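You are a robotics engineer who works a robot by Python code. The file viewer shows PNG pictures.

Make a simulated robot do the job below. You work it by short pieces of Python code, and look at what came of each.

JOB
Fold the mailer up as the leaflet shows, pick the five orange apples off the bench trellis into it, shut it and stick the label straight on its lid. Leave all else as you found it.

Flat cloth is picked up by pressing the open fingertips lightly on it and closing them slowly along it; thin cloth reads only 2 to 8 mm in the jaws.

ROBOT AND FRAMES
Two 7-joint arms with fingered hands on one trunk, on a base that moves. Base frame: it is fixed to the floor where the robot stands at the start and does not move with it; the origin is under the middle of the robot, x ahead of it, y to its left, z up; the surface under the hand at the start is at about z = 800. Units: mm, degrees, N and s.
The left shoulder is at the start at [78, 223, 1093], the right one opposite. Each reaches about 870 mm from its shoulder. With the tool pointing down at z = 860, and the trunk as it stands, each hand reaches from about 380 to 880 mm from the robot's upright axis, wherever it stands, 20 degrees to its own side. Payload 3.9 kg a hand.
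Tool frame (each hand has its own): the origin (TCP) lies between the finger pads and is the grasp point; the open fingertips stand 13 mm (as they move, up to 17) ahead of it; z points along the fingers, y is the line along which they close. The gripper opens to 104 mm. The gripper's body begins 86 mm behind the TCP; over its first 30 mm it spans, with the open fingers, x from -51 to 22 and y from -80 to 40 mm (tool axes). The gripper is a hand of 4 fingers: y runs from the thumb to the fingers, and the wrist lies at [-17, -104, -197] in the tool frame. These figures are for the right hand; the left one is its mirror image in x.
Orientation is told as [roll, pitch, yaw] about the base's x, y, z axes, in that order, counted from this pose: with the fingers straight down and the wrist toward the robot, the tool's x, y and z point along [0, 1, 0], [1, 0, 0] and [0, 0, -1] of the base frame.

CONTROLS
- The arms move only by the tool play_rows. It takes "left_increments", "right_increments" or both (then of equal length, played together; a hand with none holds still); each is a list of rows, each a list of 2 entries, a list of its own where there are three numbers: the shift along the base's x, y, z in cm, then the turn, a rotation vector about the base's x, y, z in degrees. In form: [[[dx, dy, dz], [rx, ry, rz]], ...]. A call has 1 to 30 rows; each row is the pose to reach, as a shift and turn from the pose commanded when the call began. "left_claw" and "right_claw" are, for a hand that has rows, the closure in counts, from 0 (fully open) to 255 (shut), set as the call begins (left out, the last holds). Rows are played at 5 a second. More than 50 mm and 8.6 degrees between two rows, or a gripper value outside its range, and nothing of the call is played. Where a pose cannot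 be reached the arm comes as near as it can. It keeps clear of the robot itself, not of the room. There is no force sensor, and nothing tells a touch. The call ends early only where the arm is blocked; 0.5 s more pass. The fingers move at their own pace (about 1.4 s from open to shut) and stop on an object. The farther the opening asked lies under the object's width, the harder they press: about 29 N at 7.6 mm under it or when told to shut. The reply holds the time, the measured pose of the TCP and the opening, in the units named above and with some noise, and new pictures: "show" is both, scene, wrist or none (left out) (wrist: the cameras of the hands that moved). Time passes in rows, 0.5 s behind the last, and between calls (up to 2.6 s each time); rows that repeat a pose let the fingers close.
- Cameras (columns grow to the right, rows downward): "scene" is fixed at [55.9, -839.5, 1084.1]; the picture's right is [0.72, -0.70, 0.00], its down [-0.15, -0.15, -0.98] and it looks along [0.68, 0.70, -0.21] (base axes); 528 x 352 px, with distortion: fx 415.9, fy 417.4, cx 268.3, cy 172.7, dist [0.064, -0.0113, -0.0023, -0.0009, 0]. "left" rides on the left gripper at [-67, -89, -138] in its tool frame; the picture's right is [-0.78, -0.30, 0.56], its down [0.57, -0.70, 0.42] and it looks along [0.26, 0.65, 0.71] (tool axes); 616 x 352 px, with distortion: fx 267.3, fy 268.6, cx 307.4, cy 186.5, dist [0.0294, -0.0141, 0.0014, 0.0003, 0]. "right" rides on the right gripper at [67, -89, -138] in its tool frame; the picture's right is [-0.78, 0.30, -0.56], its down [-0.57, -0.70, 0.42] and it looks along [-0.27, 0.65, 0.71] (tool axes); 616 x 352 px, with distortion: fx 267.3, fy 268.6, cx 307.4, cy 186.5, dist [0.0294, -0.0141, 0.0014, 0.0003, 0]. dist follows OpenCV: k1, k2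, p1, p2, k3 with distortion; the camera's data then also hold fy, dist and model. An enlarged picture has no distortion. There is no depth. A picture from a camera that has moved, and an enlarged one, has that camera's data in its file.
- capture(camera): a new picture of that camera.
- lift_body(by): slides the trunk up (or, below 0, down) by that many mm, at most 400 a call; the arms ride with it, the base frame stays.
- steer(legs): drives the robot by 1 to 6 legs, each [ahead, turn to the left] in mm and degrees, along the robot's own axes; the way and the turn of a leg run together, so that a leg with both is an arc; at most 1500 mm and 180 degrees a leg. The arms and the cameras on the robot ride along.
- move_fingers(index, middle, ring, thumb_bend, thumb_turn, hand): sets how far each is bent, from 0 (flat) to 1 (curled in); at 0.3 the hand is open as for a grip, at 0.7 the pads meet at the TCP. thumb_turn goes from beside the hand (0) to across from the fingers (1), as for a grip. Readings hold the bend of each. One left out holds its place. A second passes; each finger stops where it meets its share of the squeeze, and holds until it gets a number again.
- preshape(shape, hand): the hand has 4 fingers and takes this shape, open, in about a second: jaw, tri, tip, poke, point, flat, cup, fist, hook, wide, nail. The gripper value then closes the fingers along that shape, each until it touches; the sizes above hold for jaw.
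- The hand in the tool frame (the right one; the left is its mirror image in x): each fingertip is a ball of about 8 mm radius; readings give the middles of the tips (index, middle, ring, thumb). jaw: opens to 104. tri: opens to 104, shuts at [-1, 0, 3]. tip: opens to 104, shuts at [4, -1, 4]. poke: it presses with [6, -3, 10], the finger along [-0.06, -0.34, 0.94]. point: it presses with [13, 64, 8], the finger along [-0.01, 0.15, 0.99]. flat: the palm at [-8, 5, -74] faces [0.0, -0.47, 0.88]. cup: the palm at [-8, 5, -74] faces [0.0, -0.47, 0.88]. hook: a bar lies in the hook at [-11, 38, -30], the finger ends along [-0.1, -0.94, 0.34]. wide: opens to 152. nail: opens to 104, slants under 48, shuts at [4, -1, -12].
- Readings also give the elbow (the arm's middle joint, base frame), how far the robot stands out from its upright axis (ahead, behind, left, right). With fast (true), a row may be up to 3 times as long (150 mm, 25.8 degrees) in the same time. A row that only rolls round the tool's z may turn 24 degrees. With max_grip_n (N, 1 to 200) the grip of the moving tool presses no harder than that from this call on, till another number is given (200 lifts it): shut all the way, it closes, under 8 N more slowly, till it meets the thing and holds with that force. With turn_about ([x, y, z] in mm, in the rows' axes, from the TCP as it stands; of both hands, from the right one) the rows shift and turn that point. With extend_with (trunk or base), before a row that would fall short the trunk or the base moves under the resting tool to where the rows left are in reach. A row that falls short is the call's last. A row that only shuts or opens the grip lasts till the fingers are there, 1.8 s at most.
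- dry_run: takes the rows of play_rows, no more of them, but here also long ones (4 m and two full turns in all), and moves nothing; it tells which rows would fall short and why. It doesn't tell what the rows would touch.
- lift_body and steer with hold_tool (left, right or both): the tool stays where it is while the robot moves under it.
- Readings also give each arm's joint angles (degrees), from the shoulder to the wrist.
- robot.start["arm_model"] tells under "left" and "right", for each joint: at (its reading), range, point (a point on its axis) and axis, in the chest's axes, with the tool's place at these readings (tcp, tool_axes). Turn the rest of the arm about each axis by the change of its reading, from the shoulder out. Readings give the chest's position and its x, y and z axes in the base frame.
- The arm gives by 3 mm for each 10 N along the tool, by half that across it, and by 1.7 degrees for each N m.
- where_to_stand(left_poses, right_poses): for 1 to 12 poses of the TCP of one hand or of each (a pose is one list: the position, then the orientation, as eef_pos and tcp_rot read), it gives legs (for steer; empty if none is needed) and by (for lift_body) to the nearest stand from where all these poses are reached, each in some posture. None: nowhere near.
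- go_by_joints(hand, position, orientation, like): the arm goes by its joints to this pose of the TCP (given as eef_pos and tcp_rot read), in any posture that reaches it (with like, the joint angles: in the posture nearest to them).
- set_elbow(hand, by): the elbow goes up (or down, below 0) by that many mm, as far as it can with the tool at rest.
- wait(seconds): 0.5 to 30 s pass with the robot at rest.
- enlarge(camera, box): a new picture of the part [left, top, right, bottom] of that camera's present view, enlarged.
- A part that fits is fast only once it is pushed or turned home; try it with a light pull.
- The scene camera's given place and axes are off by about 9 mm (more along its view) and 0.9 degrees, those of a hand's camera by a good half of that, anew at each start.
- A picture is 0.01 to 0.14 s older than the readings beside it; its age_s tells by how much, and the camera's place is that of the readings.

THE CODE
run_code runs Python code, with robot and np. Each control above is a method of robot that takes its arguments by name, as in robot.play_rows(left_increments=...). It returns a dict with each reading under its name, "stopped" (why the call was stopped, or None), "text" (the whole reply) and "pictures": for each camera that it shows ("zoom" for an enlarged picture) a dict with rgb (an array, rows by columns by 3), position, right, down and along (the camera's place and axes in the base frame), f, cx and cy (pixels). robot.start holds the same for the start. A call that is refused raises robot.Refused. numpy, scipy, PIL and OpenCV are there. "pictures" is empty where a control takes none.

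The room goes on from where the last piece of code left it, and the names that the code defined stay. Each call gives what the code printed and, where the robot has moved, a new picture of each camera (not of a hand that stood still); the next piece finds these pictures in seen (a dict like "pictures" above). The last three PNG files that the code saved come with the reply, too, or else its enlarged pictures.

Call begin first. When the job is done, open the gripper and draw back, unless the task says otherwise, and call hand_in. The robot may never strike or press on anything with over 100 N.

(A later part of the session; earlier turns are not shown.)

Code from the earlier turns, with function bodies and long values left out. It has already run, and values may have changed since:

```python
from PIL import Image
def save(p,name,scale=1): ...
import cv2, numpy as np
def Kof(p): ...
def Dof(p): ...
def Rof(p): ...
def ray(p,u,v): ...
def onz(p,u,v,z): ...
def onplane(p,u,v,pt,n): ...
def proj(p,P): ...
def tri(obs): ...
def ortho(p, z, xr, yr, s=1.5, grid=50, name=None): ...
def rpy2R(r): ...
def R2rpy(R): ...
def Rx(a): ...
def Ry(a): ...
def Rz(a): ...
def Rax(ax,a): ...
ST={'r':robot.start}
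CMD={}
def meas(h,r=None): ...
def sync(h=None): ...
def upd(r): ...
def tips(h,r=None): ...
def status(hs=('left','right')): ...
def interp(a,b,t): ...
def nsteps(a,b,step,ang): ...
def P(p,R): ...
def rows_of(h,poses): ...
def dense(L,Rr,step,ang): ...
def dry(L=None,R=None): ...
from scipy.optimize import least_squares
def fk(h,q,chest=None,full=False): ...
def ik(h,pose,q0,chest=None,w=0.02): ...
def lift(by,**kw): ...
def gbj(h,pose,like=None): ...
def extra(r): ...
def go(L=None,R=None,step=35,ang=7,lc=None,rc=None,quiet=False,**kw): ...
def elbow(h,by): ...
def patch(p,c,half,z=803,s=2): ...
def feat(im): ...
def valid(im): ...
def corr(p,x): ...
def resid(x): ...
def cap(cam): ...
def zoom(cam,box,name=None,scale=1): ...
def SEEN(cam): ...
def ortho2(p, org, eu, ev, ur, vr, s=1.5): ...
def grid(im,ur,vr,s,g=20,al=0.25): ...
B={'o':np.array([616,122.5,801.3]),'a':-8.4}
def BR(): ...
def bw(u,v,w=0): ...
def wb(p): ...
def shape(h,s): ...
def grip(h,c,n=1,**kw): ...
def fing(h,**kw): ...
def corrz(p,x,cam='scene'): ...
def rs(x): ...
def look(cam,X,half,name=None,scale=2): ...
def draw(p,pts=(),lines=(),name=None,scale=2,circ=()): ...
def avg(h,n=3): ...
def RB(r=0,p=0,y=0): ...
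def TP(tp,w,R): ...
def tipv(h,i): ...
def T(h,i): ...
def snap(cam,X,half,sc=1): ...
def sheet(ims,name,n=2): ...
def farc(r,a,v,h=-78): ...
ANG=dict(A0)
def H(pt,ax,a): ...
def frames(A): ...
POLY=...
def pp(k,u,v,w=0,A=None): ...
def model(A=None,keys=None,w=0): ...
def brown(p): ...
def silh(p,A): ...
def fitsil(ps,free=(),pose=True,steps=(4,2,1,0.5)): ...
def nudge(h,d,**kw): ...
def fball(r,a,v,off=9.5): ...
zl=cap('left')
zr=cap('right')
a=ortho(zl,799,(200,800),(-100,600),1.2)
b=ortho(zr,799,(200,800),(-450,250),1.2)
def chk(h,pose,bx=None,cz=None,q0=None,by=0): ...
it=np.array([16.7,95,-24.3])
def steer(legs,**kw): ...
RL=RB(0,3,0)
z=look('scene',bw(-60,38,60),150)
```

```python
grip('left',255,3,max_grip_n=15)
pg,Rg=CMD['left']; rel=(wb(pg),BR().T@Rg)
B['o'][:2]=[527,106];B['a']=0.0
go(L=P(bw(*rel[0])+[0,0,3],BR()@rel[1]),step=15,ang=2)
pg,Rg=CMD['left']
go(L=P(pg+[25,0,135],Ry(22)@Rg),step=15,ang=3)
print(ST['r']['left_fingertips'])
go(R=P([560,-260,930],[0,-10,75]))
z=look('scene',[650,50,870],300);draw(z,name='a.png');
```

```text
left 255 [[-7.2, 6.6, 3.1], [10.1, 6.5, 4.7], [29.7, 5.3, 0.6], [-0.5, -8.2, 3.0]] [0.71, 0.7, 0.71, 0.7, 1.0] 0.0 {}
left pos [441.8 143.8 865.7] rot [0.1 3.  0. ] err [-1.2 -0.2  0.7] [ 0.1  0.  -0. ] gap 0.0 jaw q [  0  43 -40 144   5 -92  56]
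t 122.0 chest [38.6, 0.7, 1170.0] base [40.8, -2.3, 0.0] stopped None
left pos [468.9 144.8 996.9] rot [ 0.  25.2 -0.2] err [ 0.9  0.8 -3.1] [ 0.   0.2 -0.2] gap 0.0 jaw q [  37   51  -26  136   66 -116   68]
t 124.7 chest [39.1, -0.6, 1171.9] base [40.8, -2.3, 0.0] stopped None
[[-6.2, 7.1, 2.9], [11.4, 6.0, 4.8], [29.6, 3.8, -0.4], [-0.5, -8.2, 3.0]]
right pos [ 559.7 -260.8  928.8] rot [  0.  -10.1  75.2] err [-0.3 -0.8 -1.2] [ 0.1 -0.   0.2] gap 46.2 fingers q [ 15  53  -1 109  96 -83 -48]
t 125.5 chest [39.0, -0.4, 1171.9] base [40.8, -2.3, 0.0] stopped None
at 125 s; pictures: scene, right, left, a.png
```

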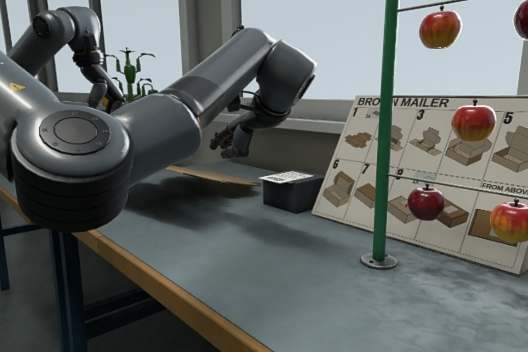

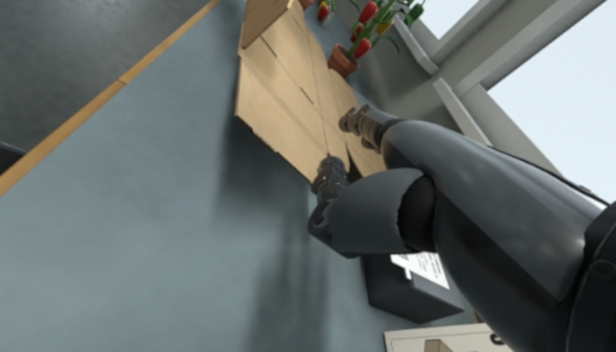

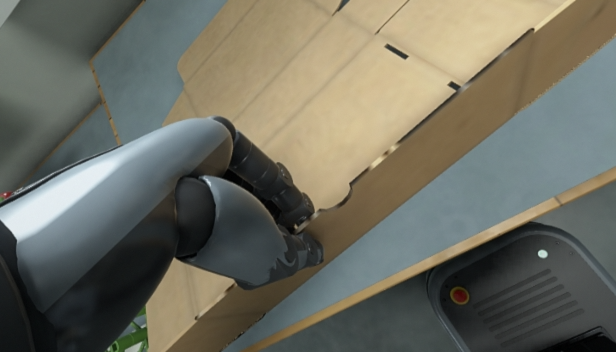

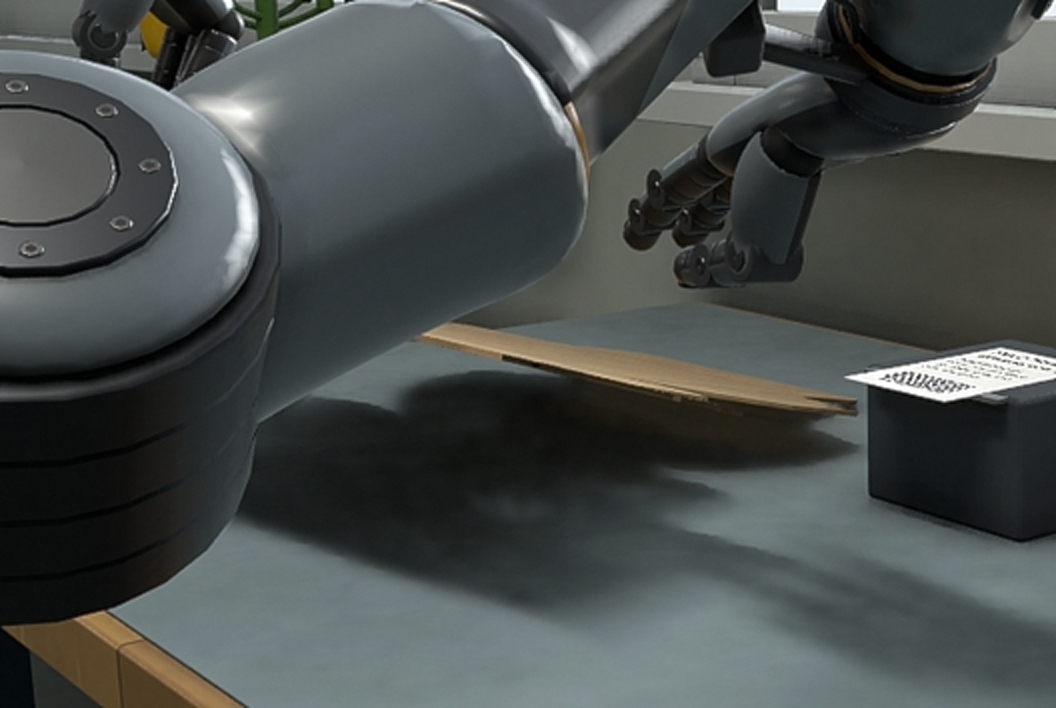

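```python
B['p']=0.;B['r']=0.
def BR(): return Rz(B['a'])@Ry(B['p'])@Rx(B['r'])
def getv(k): return B['o']['xyz'.index(k)] if k in ('x','y','z') else (B[k] if k in ('a','p','r') else ANG[k])
def setv(k,v):
    if k in ('x','y','z'): B['o']['xyz'.index(k)]=v
    elif k in ('a','p','r'): B[k]=float(v)
    else: ANG[k]=float(v)
def model(A=None,keys=None,w=0):
    F=frames(A or ANG);out=[];R=BR();o=B['o']
    for k,pl in POLY.items():
        if keys and k not in keys: continue
        Pn=np.array([[a,b,w,1] for a,b in pl+[pl[0]]],float)@F[k].T
        out.append(Pn[:,:3]@R.T+o)
    if not keys or 'floor' in keys:
        for s in (1,-1):
            for t in (1,-1): out.append(np.array([(26*t,117*s,0),(60*t,117*s,0),(60*t,122*s,0),(26*t,122*s,0),(26*t,117*s,0)])@R.T+o)
    return out
def fitpts(obs,free,sig=None,extra_res=None):
    # obs: (picture, panel, u, v, col, row, scale[, w])
    x0=np.array([getv(k) for k in free],float)
    def f(x):
        for k,v in zip(free,x): setv(k,v)
        e=[]
        for ob in obs:
            p,k,u,v,c,r,s=ob[:7];w=ob[7] if len(ob)>7 else 0
            X=bw(*pp(k,u,v,w));d=np.linalg.norm(X-p['position'])
            e.append((proj(p,X)[0]-((np.array([c,r])+0.5)/s-0.5))*d/p['f'])
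        e=np.concatenate(e)
        if extra_res: e=np.r_[e,extra_res()]
        return np.r_[e,(x-x0)/(sig or 30)]
    s=least_squares(f,x0,loss='soft_l1',f_scale=2);e=f(s.x)
    print(dict(zip(free,np.round(s.x,1).tolist())),'res',e[:2*len(obs)].round(1))
elbow('right',110)
B['p']=19.;B['o'][:]=[0,0,0];B['o'][:]=meas('left')[0]-BR()@rel[0]
zs=look('scene',[620,50,880],300);zl=cap('left');zr=cap('right')
draw(zs,lines=model(),name='a.png');draw(zl,lines=model(),name='b.png');draw(zr,lines=model(),name='c.png');
```

```text
{} [203.8, -495.1, 1128.3] [23.6, 78.1, -22.1, 108.4, 117.0, -62.2, -53.6]
at 127 s; pictures: scene, a.png, b.png, c.png
```

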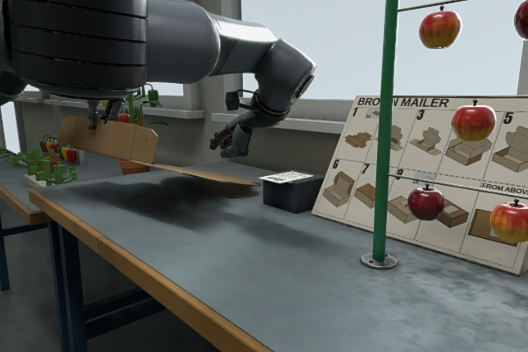

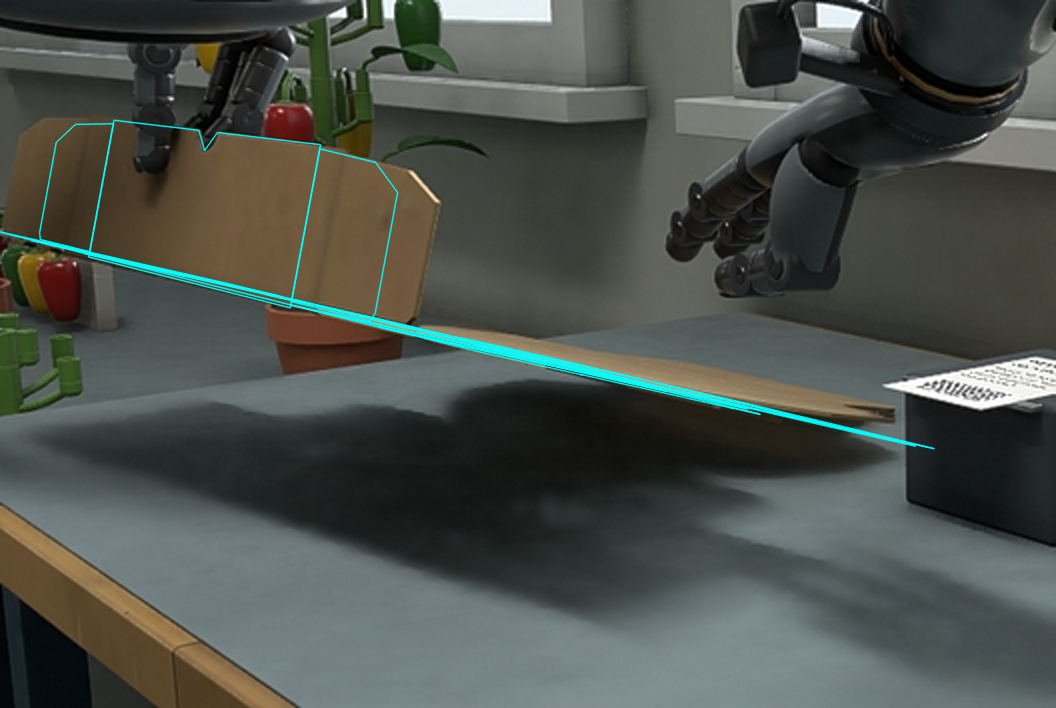

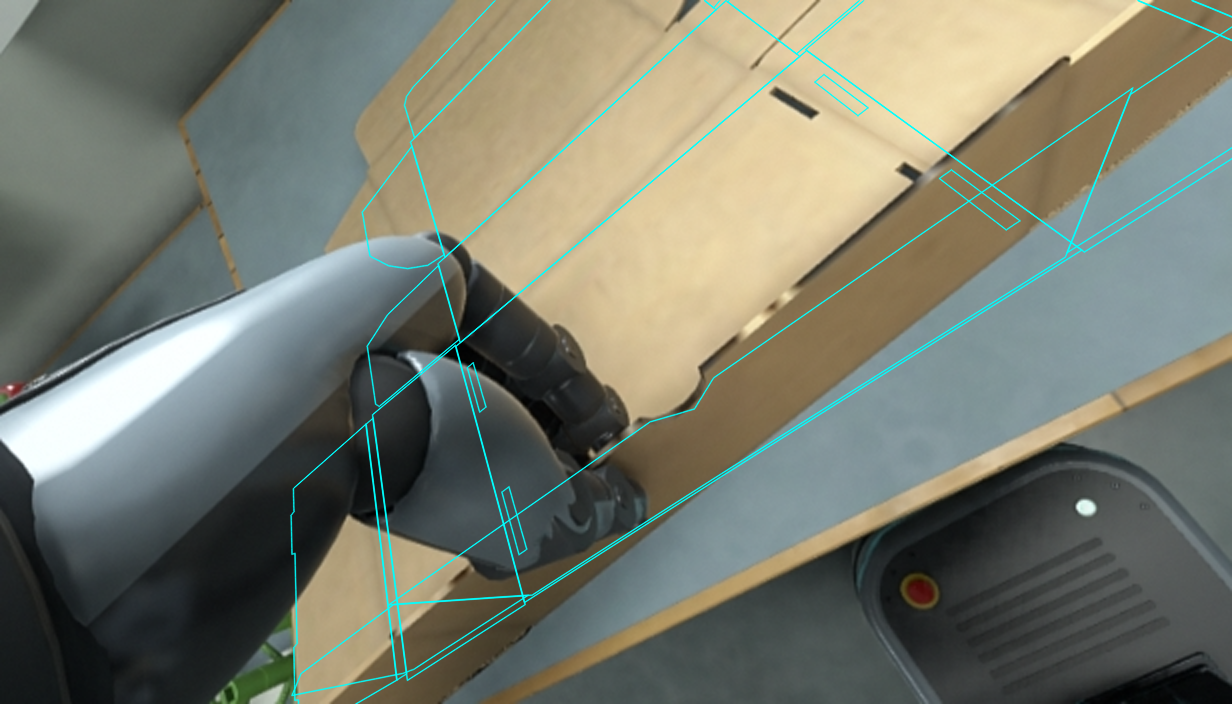

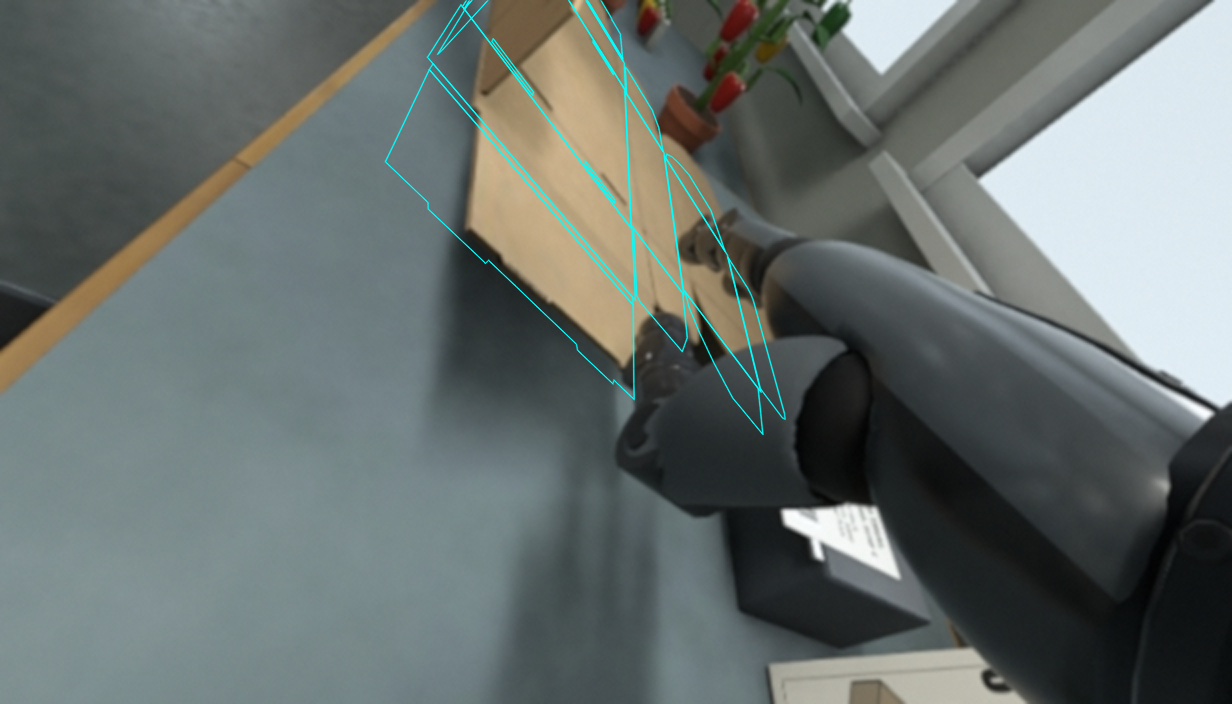

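```python
obs=[(zl,'floor',43,-119.5,795,103,2),(zl,'floor',84,-123,753,68,2),(zl,'Lid',162,-115,667,29,2),(zl,'F',-159,-122,1066,59,2,-1.5),(zl,'F',-159,-11,701,369,2,-1.5),(zl,'Tk',388,105,356,127,2),
(zs,'EFR',-142,-200,438,203,2,-1.5),(zs,'EFR',-154,-176,413,170,2,-1.5),(zs,'EFL',-154,176,40,118,2,-3),(zs,'EFL',-142,200,17,137,2,-3),
(zr,'IR',-76,-287,469,229,2),(zr,'IR',76,-287,624,366,2),(zr,'EFR',-86,-199,483,93,2,-3)]
fitpts(obs,['x','y','z','a','p','r','F','Bk','Lid','SR'],extra_res=lambda:[min(bw(*pp('Tk',392,s*95))[2] for s in (1,-1))-802])
draw(zs,lines=model(),name='a.png');draw(zl,lines=model(),name='b.png',scale=1.5);draw(zr,lines=model(),name='c.png',scale=1.5)
for k,u,v in [('Bk',159,-122),('Bk',159,122),('EBR',142,-200),('EBR',154,-176),('DR',200,-166),('DR',229,-183),('DR',290,-183),('IR',76,-287),('floor',-81,-126),('floor',-81,126),('Tk',392,-95),('Tk',392,95)]: print(k,u,v,bw(*pp(k,u,v)))
```

```text
{'x': 530.4, 'y': 116.1, 'z': 909.5, 'a': 6.5, 'p': 20.3, 'r': 1.3, 'F': 85.2, 'Bk': 4.5, 'Lid': 1.5, 'SR': -1.0} res [ 0.1  0.2 -0.6  1.3 -1.5  0.7  0.8  0.2  0.9  0.9 -0.8 -0.3  1.4 -2.   0.3 -0.8  0.9  0.9  0.6  0.  -2.  -0.3 20.7 22.4 -1.7 -1.2]
Bk 159 -122 [693.3  11.9 857.6]
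Bk 159 122 [667.5 254.4 862.9]
EBR 142 -200 [685.2 -67.5 860.5]
EBR 154 -176 [694.2 -42.4 857.8]
DR 200 -166 [737.4 -27.5 846.5]
DR 229 -183 [767.1 -41.2 839. ]
DR 290 -183 [825.8 -34.7 824. ]
IR 76 -287 [ 630.6 -161.1  874.3]
floor -81 -126 [468.3 -17.8 934.9]
floor -81 126 [441.6 232.8 940.4]
Tk 392 -95 [914.8  63.8 800.7]
Tk 392 95 [894.7 252.7 804.9]
at 127 s; pictures: a.png, b.png, c.png
```

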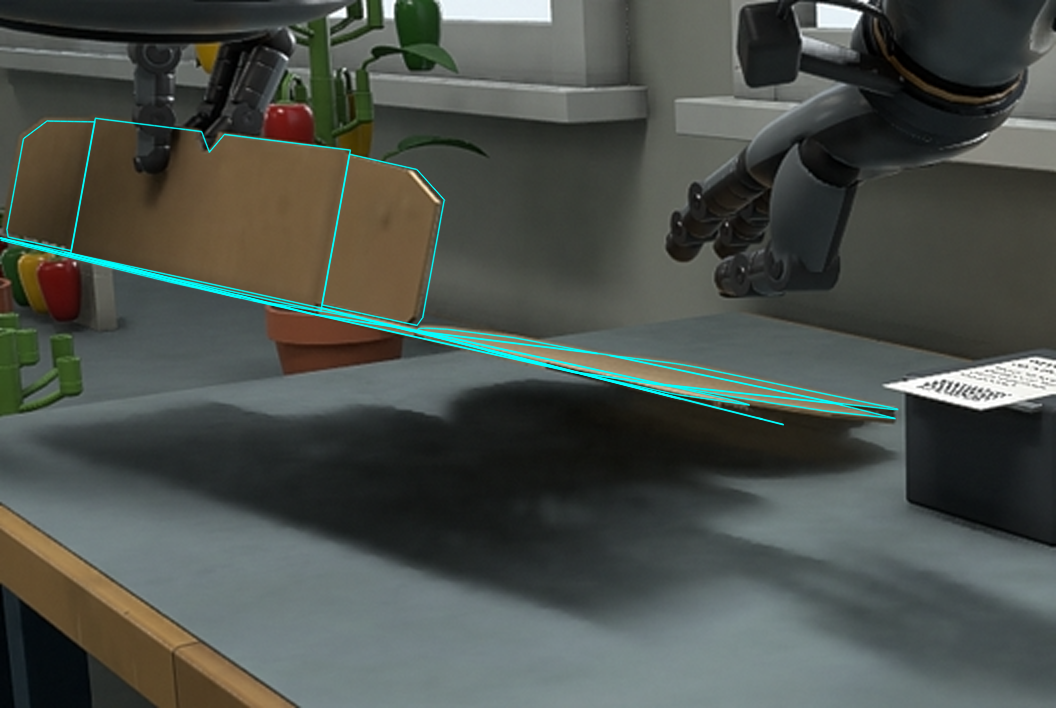

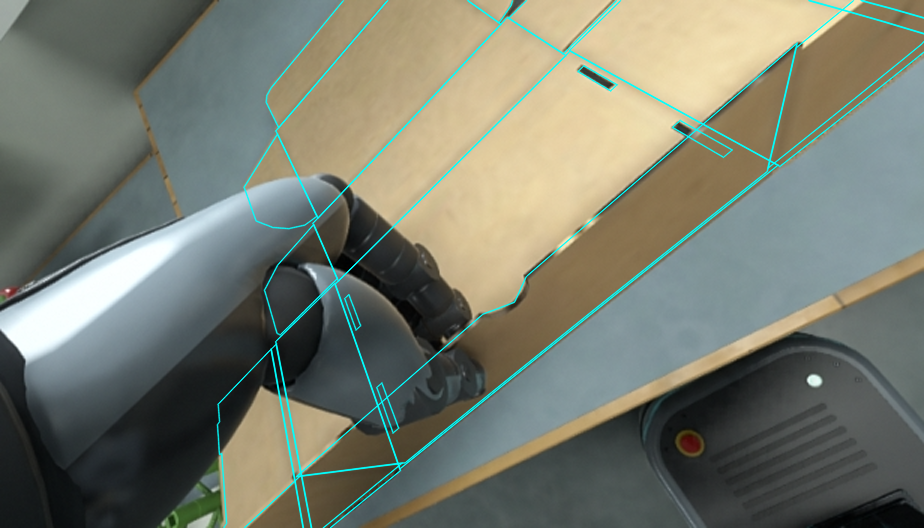

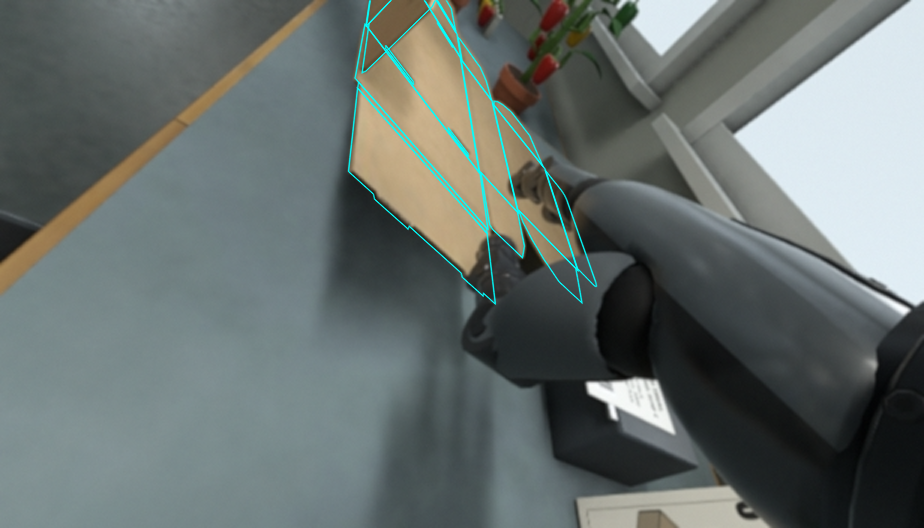

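```python
for i in range(3): fing('right',middle=0.93,ring=0.93)
pg,Rg=CMD['left']
go(L=P(pg+[5,0,35],Rz(-4)@Rg),step=12,ang=2)
B['p']+=4;B['o'][2]+=30;B['a']-=3
zs=look('scene',[620,50,880],300);zl=cap('left');zr=cap('right')
def fitsil(ps,free=(),pose=True,steps=(4,2,1,0.5)):
    br=[brown(p) for p in ps]
    names=(['x','y','a'] if pose is True else (list(pose) if pose else []))+list(free)
    x=np.array([getv(k) for k in names],float)
    sc=np.array([1 if k in 'xyz' else (0.3 if k in 'apr' else 1.5) for k in names])
    def f(x):
        for k,v in zip(names,x): setv(k,v)
        return -sum((silh(p,ANG)*b).sum() for p,b in zip(ps,br))
    best=f(x);n=len(x);dirs=list(np.eye(n));m=n-len(free)
    for i in range(m):
        for j in range(i): dirs+=[np.eye(n)[i]+np.eye(n)[j],np.eye(n)[i]-np.eye(n)[j]]
    for st in steps:
        for it in range(10):
            imp=False
            for d in dirs:
                for sg in (1,-1):
                    y=x+sg*st*sc*d;v=f(y)
                    if v<best: best=v;x=y;imp=True;break
            if not imp: break
    f(x);print(dict(zip(names,np.round(x,1).tolist())))
fitsil([zs,zl,zr],['F','Bk'],pose='xyzapr')
draw(zs,lines=model(),name='a.png');draw(zl,lines=model(),name='b.png',scale=1.5)
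for k,u,v in [('Bk',159,-122),('Bk',159,122),('EBR',142,-200),('EBR',154,-176),('DR',200,-166),('DR',229,-183),('IR',76,-287),('Tk',392,-95),('Tk',392,95)]: print(k,u,v,bw(*pp(k,u,v)))
```

```text
right [[16.7, 95.0, -24.3], [-11.1, 56.1, 9.3], [-33.9, 49.6, 2.3], [18.5, 33.7, -28.7]] [0.0, 0.31, 0.37, 0.98, 0.89] {}
right [[16.7, 95.0, -24.3], [-10.7, 0.3, -2.8], [-29.1, -3.5, -10.1], [18.4, 33.7, -33.1]] [0.0, 0.74, 0.76, 0.97, 0.88] {}
right [[16.7, 95.0, -24.3], [-10.7, -16.5, -33.0], [-27.8, -19.2, -36.0], [18.5, 34.0, -32.6]] [0.0, 0.88, 0.88, 1.0, 0.88] {}
left pos [ 472.2  145.1 1032. ] rot [ 0. 25. -4.] err [-0.8  1.1 -3. ] [ 0.  0. -0.] gap 0.0 jaw q [  43   54  -24  135   74 -116   66]
t 131.6 chest [39.8, -0.7, 1170.5] base [40.8, -2.3, 0.0] stopped None
{'x': 508.9, 'y': 119.6, 'z': 801.5, 'a': 6.5, 'p': 2.7, 'r': -0.6, 'F': 84.5, 'Bk': 3.0}
Bk 159 -122 [680.6  16.5 799.4]
Bk 159 122 [652.8 258.9 796.8]
EBR 142 -200 [672.7 -62.9 800.2]
EBR 154 -176 [681.8 -37.7 800. ]
DR 200 -166 [726.3 -22.5 801.2]
DR 229 -183 [757.1 -36.  802.3]
IR 76 -287 [ 617.  -156.9  798.2]
Tk 392 -95 [908.9  70.  806.6]
Tk 392 95 [887.2 258.8 804.5]
at 132 s; pictures: scene, left, a.png, b.png
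```

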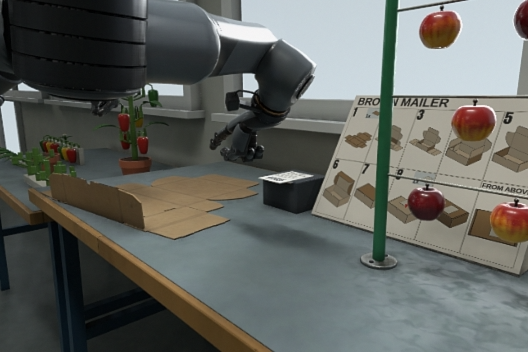

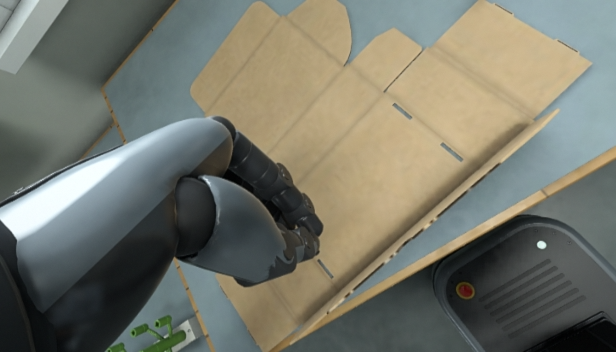

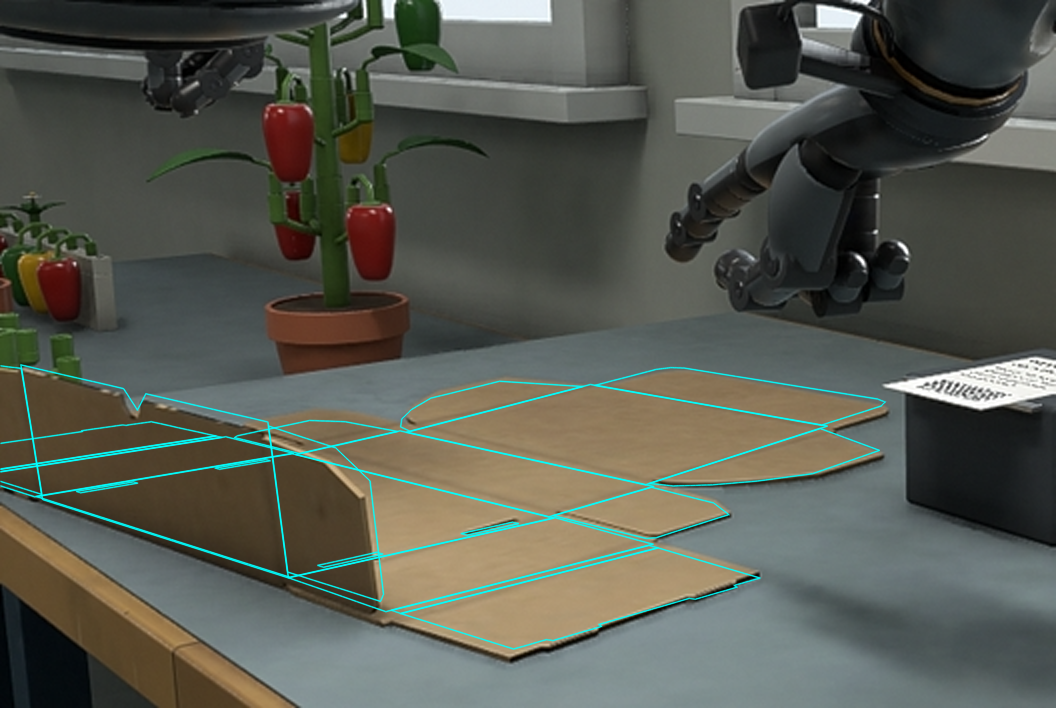

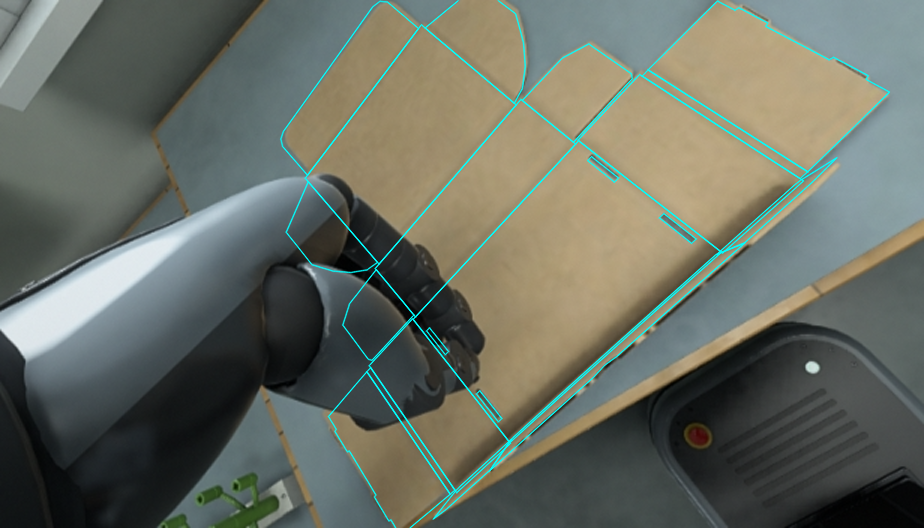

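```python
def flat():
    B['p']=B['r']=0.;B['o'][2]=801.5
flat();ANG['Bk']=ANG['Lid']=ANG['SR']=0
fitsil([zs,zl],['F'])
grip('left',120,2)
RL=RB(0,-3,0)
print(chk('left',P(bw(-83,38,35),RL)))
go(L=P(bw(-84,38,130),RL))
zl=cap('left');draw(zl,lines=model(),name='b.png',scale=1.5);
```

```text
{'x': 511.4, 'y': 119.6, 'a': 5.9, 'F': 85.2}
left 120 [[-9.9, 34.2, 3.6], [10.9, 35.1, 2.8], [32.6, 34.7, 0.3], [0.5, -36.3, 2.0]] [0.49, 0.49, 0.49, 0.5, 1.0] 53.7 {}
q [ -7.  46. -46. 143. -12. -84.  66.] e 0 0 elbow [ 95. 416. 955.] wrist [ 309.  154. 1027.]
EXTRA {'left hand out of reach, approached as far as the arm can': 'row 2 (row 2: joint 4, 6 at its end (1 is at the shoulder); short by 9.0 mm and 3.0 degrees)'}
STOPPED None
left pos [ 461.1  146.  1001.7] rot [ 0.5 16.6 -0.9] err [37.2 -2.8 70.2] [-0.4 19.6 -6.8] gap 53.7 jaw q [  32   51  -25  144   56 -115   67]
t 133.9 chest [40.2, 0.5, 1172.4] base [40.8, -2.3, 0.0] stopped None
Traceback (most recent call last):
  File "code41", line 9, in <module>
    go(L=P(bw(-84,38,130),RL))
    ~~^^^^^^^^^^^^^^^^^^^^^^^^
  File "code12", line 21, in go
    raise RuntimeError('move ended short')
RuntimeError: move ended short
at 134 s; pictures: scene, left
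```

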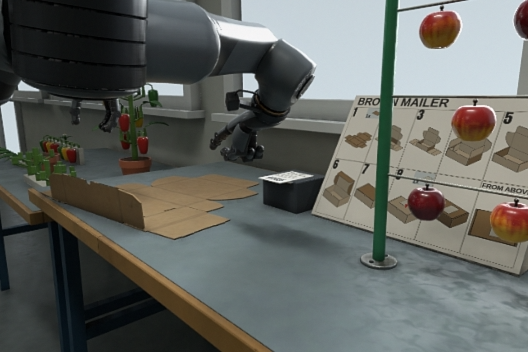

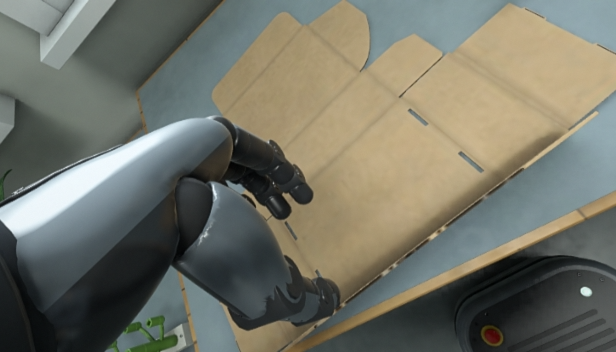

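```python
_go=go
def go(L=None,R=None,step=35,ang=7,check=True,**kw):
    if check:
        out=dense(L,R,max(step,25),7)
        N=len(next(iter(out.values())))
        if N>30: out={h:[w[int(i)] for i in np.linspace(0,N-1,30)] for h,w in out.items()}
        t=robot.dry_run(**{h+'_increments':rows_of(h,out[h]) for h in out})['text']
        if 'fall short' in t:
            raise RuntimeError('DRY: '+' | '.join(l[:330] for l in t.split('\n') if 'fall short' in l))
    return _go(L=L,R=R,step=step,ang=ang,**kw)
lift(40)
RL=RB(0,4,0)
go(L=P(bw(-83,38,120),RL))
go(L=P(bw(-83,38,36),RL),step=20)
zl=cap('left');draw(zl,lines=model(),name='b.png',scale=1.5);
```

```text
left pos [ 459.9  147.7 1041. ] rot [ 0.5 16.7 -0.9] err [0. 0. 0.] [0. 0. 0.] gap 53.7 jaw q [  32   50  -24  144   56 -115   67]
right pos [ 561.  -261.2  969.5] rot [-0.1 -9.9 75. ] err [0. 0. 0.] [0. 0. 0.] gap 46.6 fingers q [ 24  78 -22 108 117 -62 -54]
t 134.9 chest [40.2, -0.1, 1209.8] base [40.8, -2.3, 0.0] stopped None
Traceback (most recent call last):
  File "code42", line 14, in <module>
    go(L=P(bw(-83,38,120),RL))
    ~~^^^^^^^^^^^^^^^^^^^^^^^^
  File "code42", line 10, in go
    raise RuntimeError('DRY: '+' | '.join(l[:330] for l in t.split('\n') if 'fall short' in l))
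RuntimeError: DRY: left hand would fall short: row 1, 2, 3, 4 (row 1: joint 4, 6 at its end (1 is at the shoulder); short by 28.0 mm and 3.0 degrees; another posture of the arm reaches the last pose; with extend_with the robot looks for a place from which the rows are in reach)
at 135 s; pictures: scene, right, left
```

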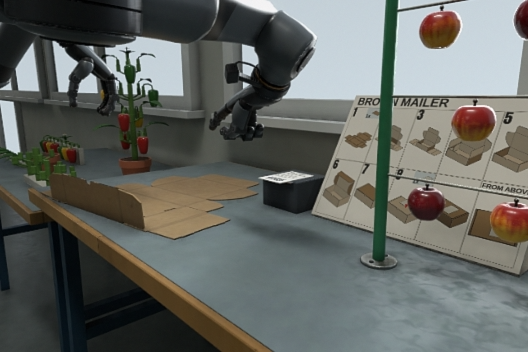

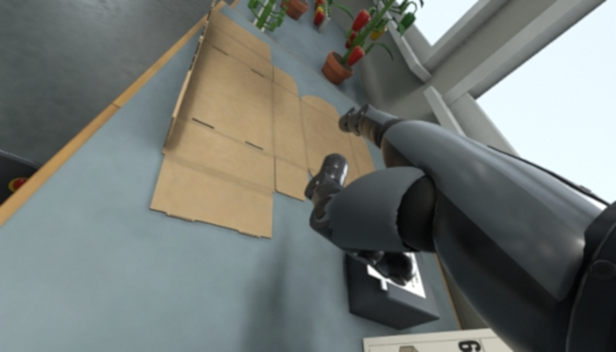

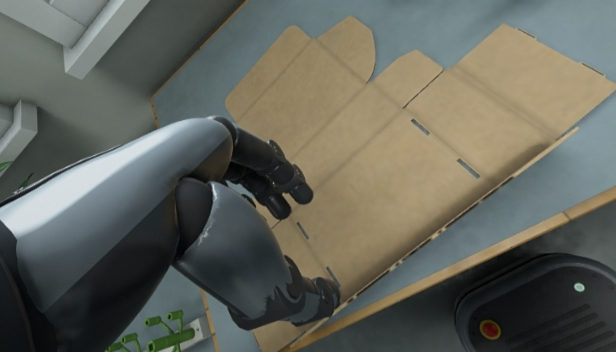

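```python
RL=RB(0,14,-4)
go(L=[P([470,150,950],[0,16,0]),P(bw(-82,38,100),RL)])
go(L=P(bw(-82,38,38),RL),step=20)
zl=cap('left');draw(zl,lines=model(),name='b.png',scale=1.5);
```

```text
left pos [426.6 145.6 903.8] rot [-0.3 13.7  1.7] err [ 0.7 -3.4  2.3] [-0.3 -0.3 -0.2] gap 53.7 jaw q [  7  47 -38 144  21 -99  61]
t 136.4 chest [39.1, 0.1, 1211.7] base [40.8, -2.3, 0.0] stopped None
left pos [426.6 150.1 841.3] rot [-0.2 13.8  1.7] err [0.7 1.1 1.8] [-0.2 -0.2 -0.2] gap 53.7 jaw q [  2  47 -43 137  14 -89  61]
t 137.6 chest [39.6, 0.6, 1211.6] base [40.8, -2.3, 0.0] stopped None
at 138 s; pictures: scene, left, b.png
```

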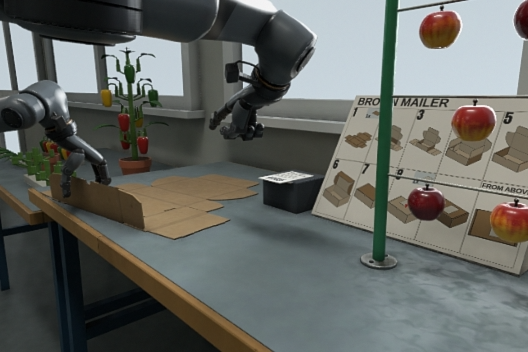

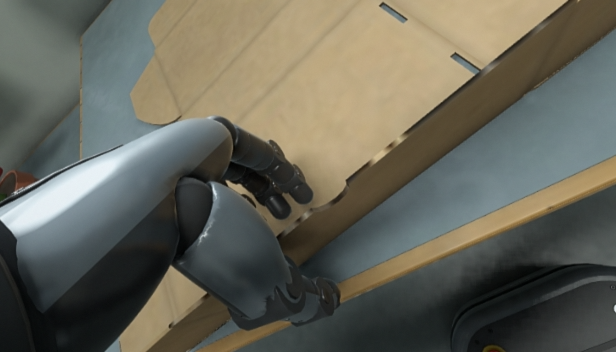

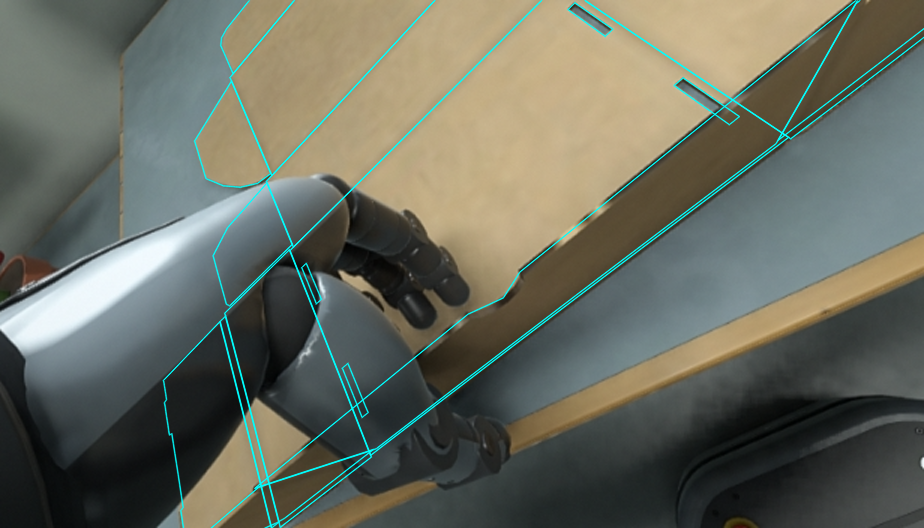

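```python
grip('left',255,3,max_grip_n=200)
pg,Rg=CMD['left']; rel=(wb(pg),BR().T@Rg)
B['o'][:2]=[532,130];B['a']=-4.0
go(L=P(bw(*rel[0])+[0,0,3],BR()@rel[1]),step=12,ang=2)
pg,Rg=CMD['left']
go(L=P(pg+[4,0,40],Ry(4)@Rg),step=12,ang=3)
ims=[]
for i in range(3):
    ims.append(snap('scene',meas('left')[0],70));print(ST['r']['left_fingertips'])
    upd(robot.wait(seconds=3))
ims.append(snap('scene',meas('left')[0],70))
sheet(ims,'a.png')
```

```text
left 255 [[-6.7, 4.3, 4.3], [11.3, 4.2, 2.0], [30.2, 1.0, 1.1], [1.1, -9.8, 1.7]] [0.7, 0.72, 0.71, 0.67, 1.0] 0.1 {}
left pos [453.2 172.2 843.5] rot [-0.3 13.4 -7.9] err [ 0.3 -1.4  1. ] [-0.4 -0.6  0.2] gap 0.1 jaw q [  4  52 -38 135  24 -82  49]
t 142.1 chest [39.5, 0.6, 1211.6] base [40.8, -2.3, 0.0] stopped None
left pos [457.6 173.  883.7] rot [-0.7 17.6 -8.3] err [ 0.7 -0.6  1.2] [-0.2 -0.3 -0.1] gap 0.1 jaw q [  9  52 -33 136  35 -90  48]
t 143.4 chest [39.6, 0.6, 1211.6] base [40.8, -2.3, 0.0] stopped None
[[-6.5, 3.6, 4.4], [11.2, 2.9, 1.8], [28.5, 0.7, 0.2], [1.1, -9.8, 1.7]]
[[-6.5, 3.6, 4.4], [11.1, 3.0, 3.5], [28.5, 0.7, 0.2], [1.1, -9.8, 1.7]]
[[-6.5, 3.6, 4.4], [10.7, 4.0, 3.2], [28.5, 0.7, 0.2], [1.1, -9.8, 1.7]]
at 152 s; pictures: scene, left, a.png
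```

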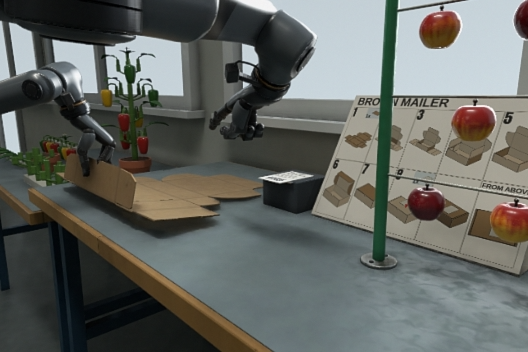

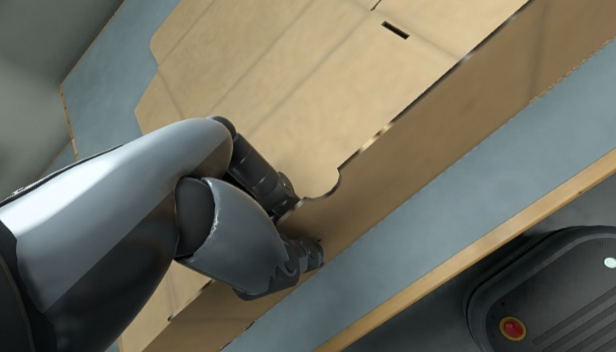

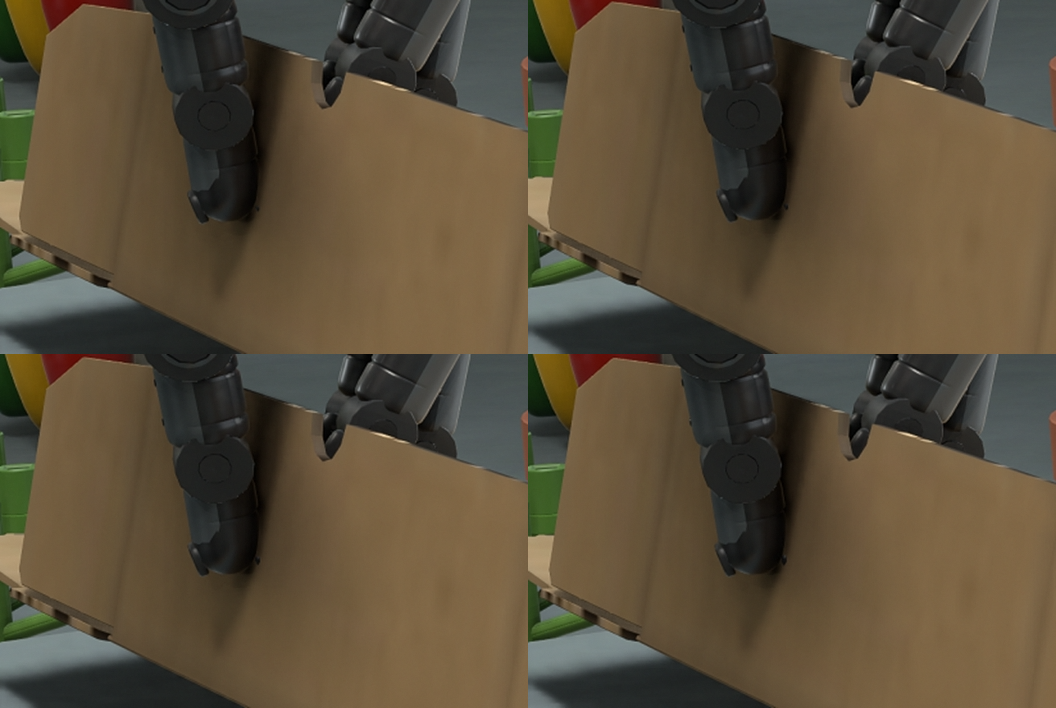

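```python
pg,Rg=CMD['left']
go(L=P(pg+[22,0,110],Ry(12)@Rg),step=14,ang=3)
B['p']=23.;ANG['Bk']=4.5;ANG['Lid']=1.5;B['a']=2.
B['o'][:]=[0,0,0];B['o'][:]=meas('left')[0]-BR()@rel[0]
zs=look('scene',[620,50,880],300);zl=cap('left');zr=cap('right')
draw(zs,lines=model(),name='a.png');draw(zl,lines=model(),name='b.png');draw(zr,lines=model(),name='c.png');
```

```text
left pos [479.6 172.4 993.2] rot [-2.5 29.6 -9. ] err [ 0.7 -1.2  0.7] [-0.  -0.2 -0.1] gap 0.1 jaw q [  32   56  -27  131   68 -106   54]
t 154.6 chest [38.4, -0.2, 1211.2] base [40.8, -2.3, 0.0] stopped None
at 155 s; pictures: scene, left, a.png, b.png, c.png
```

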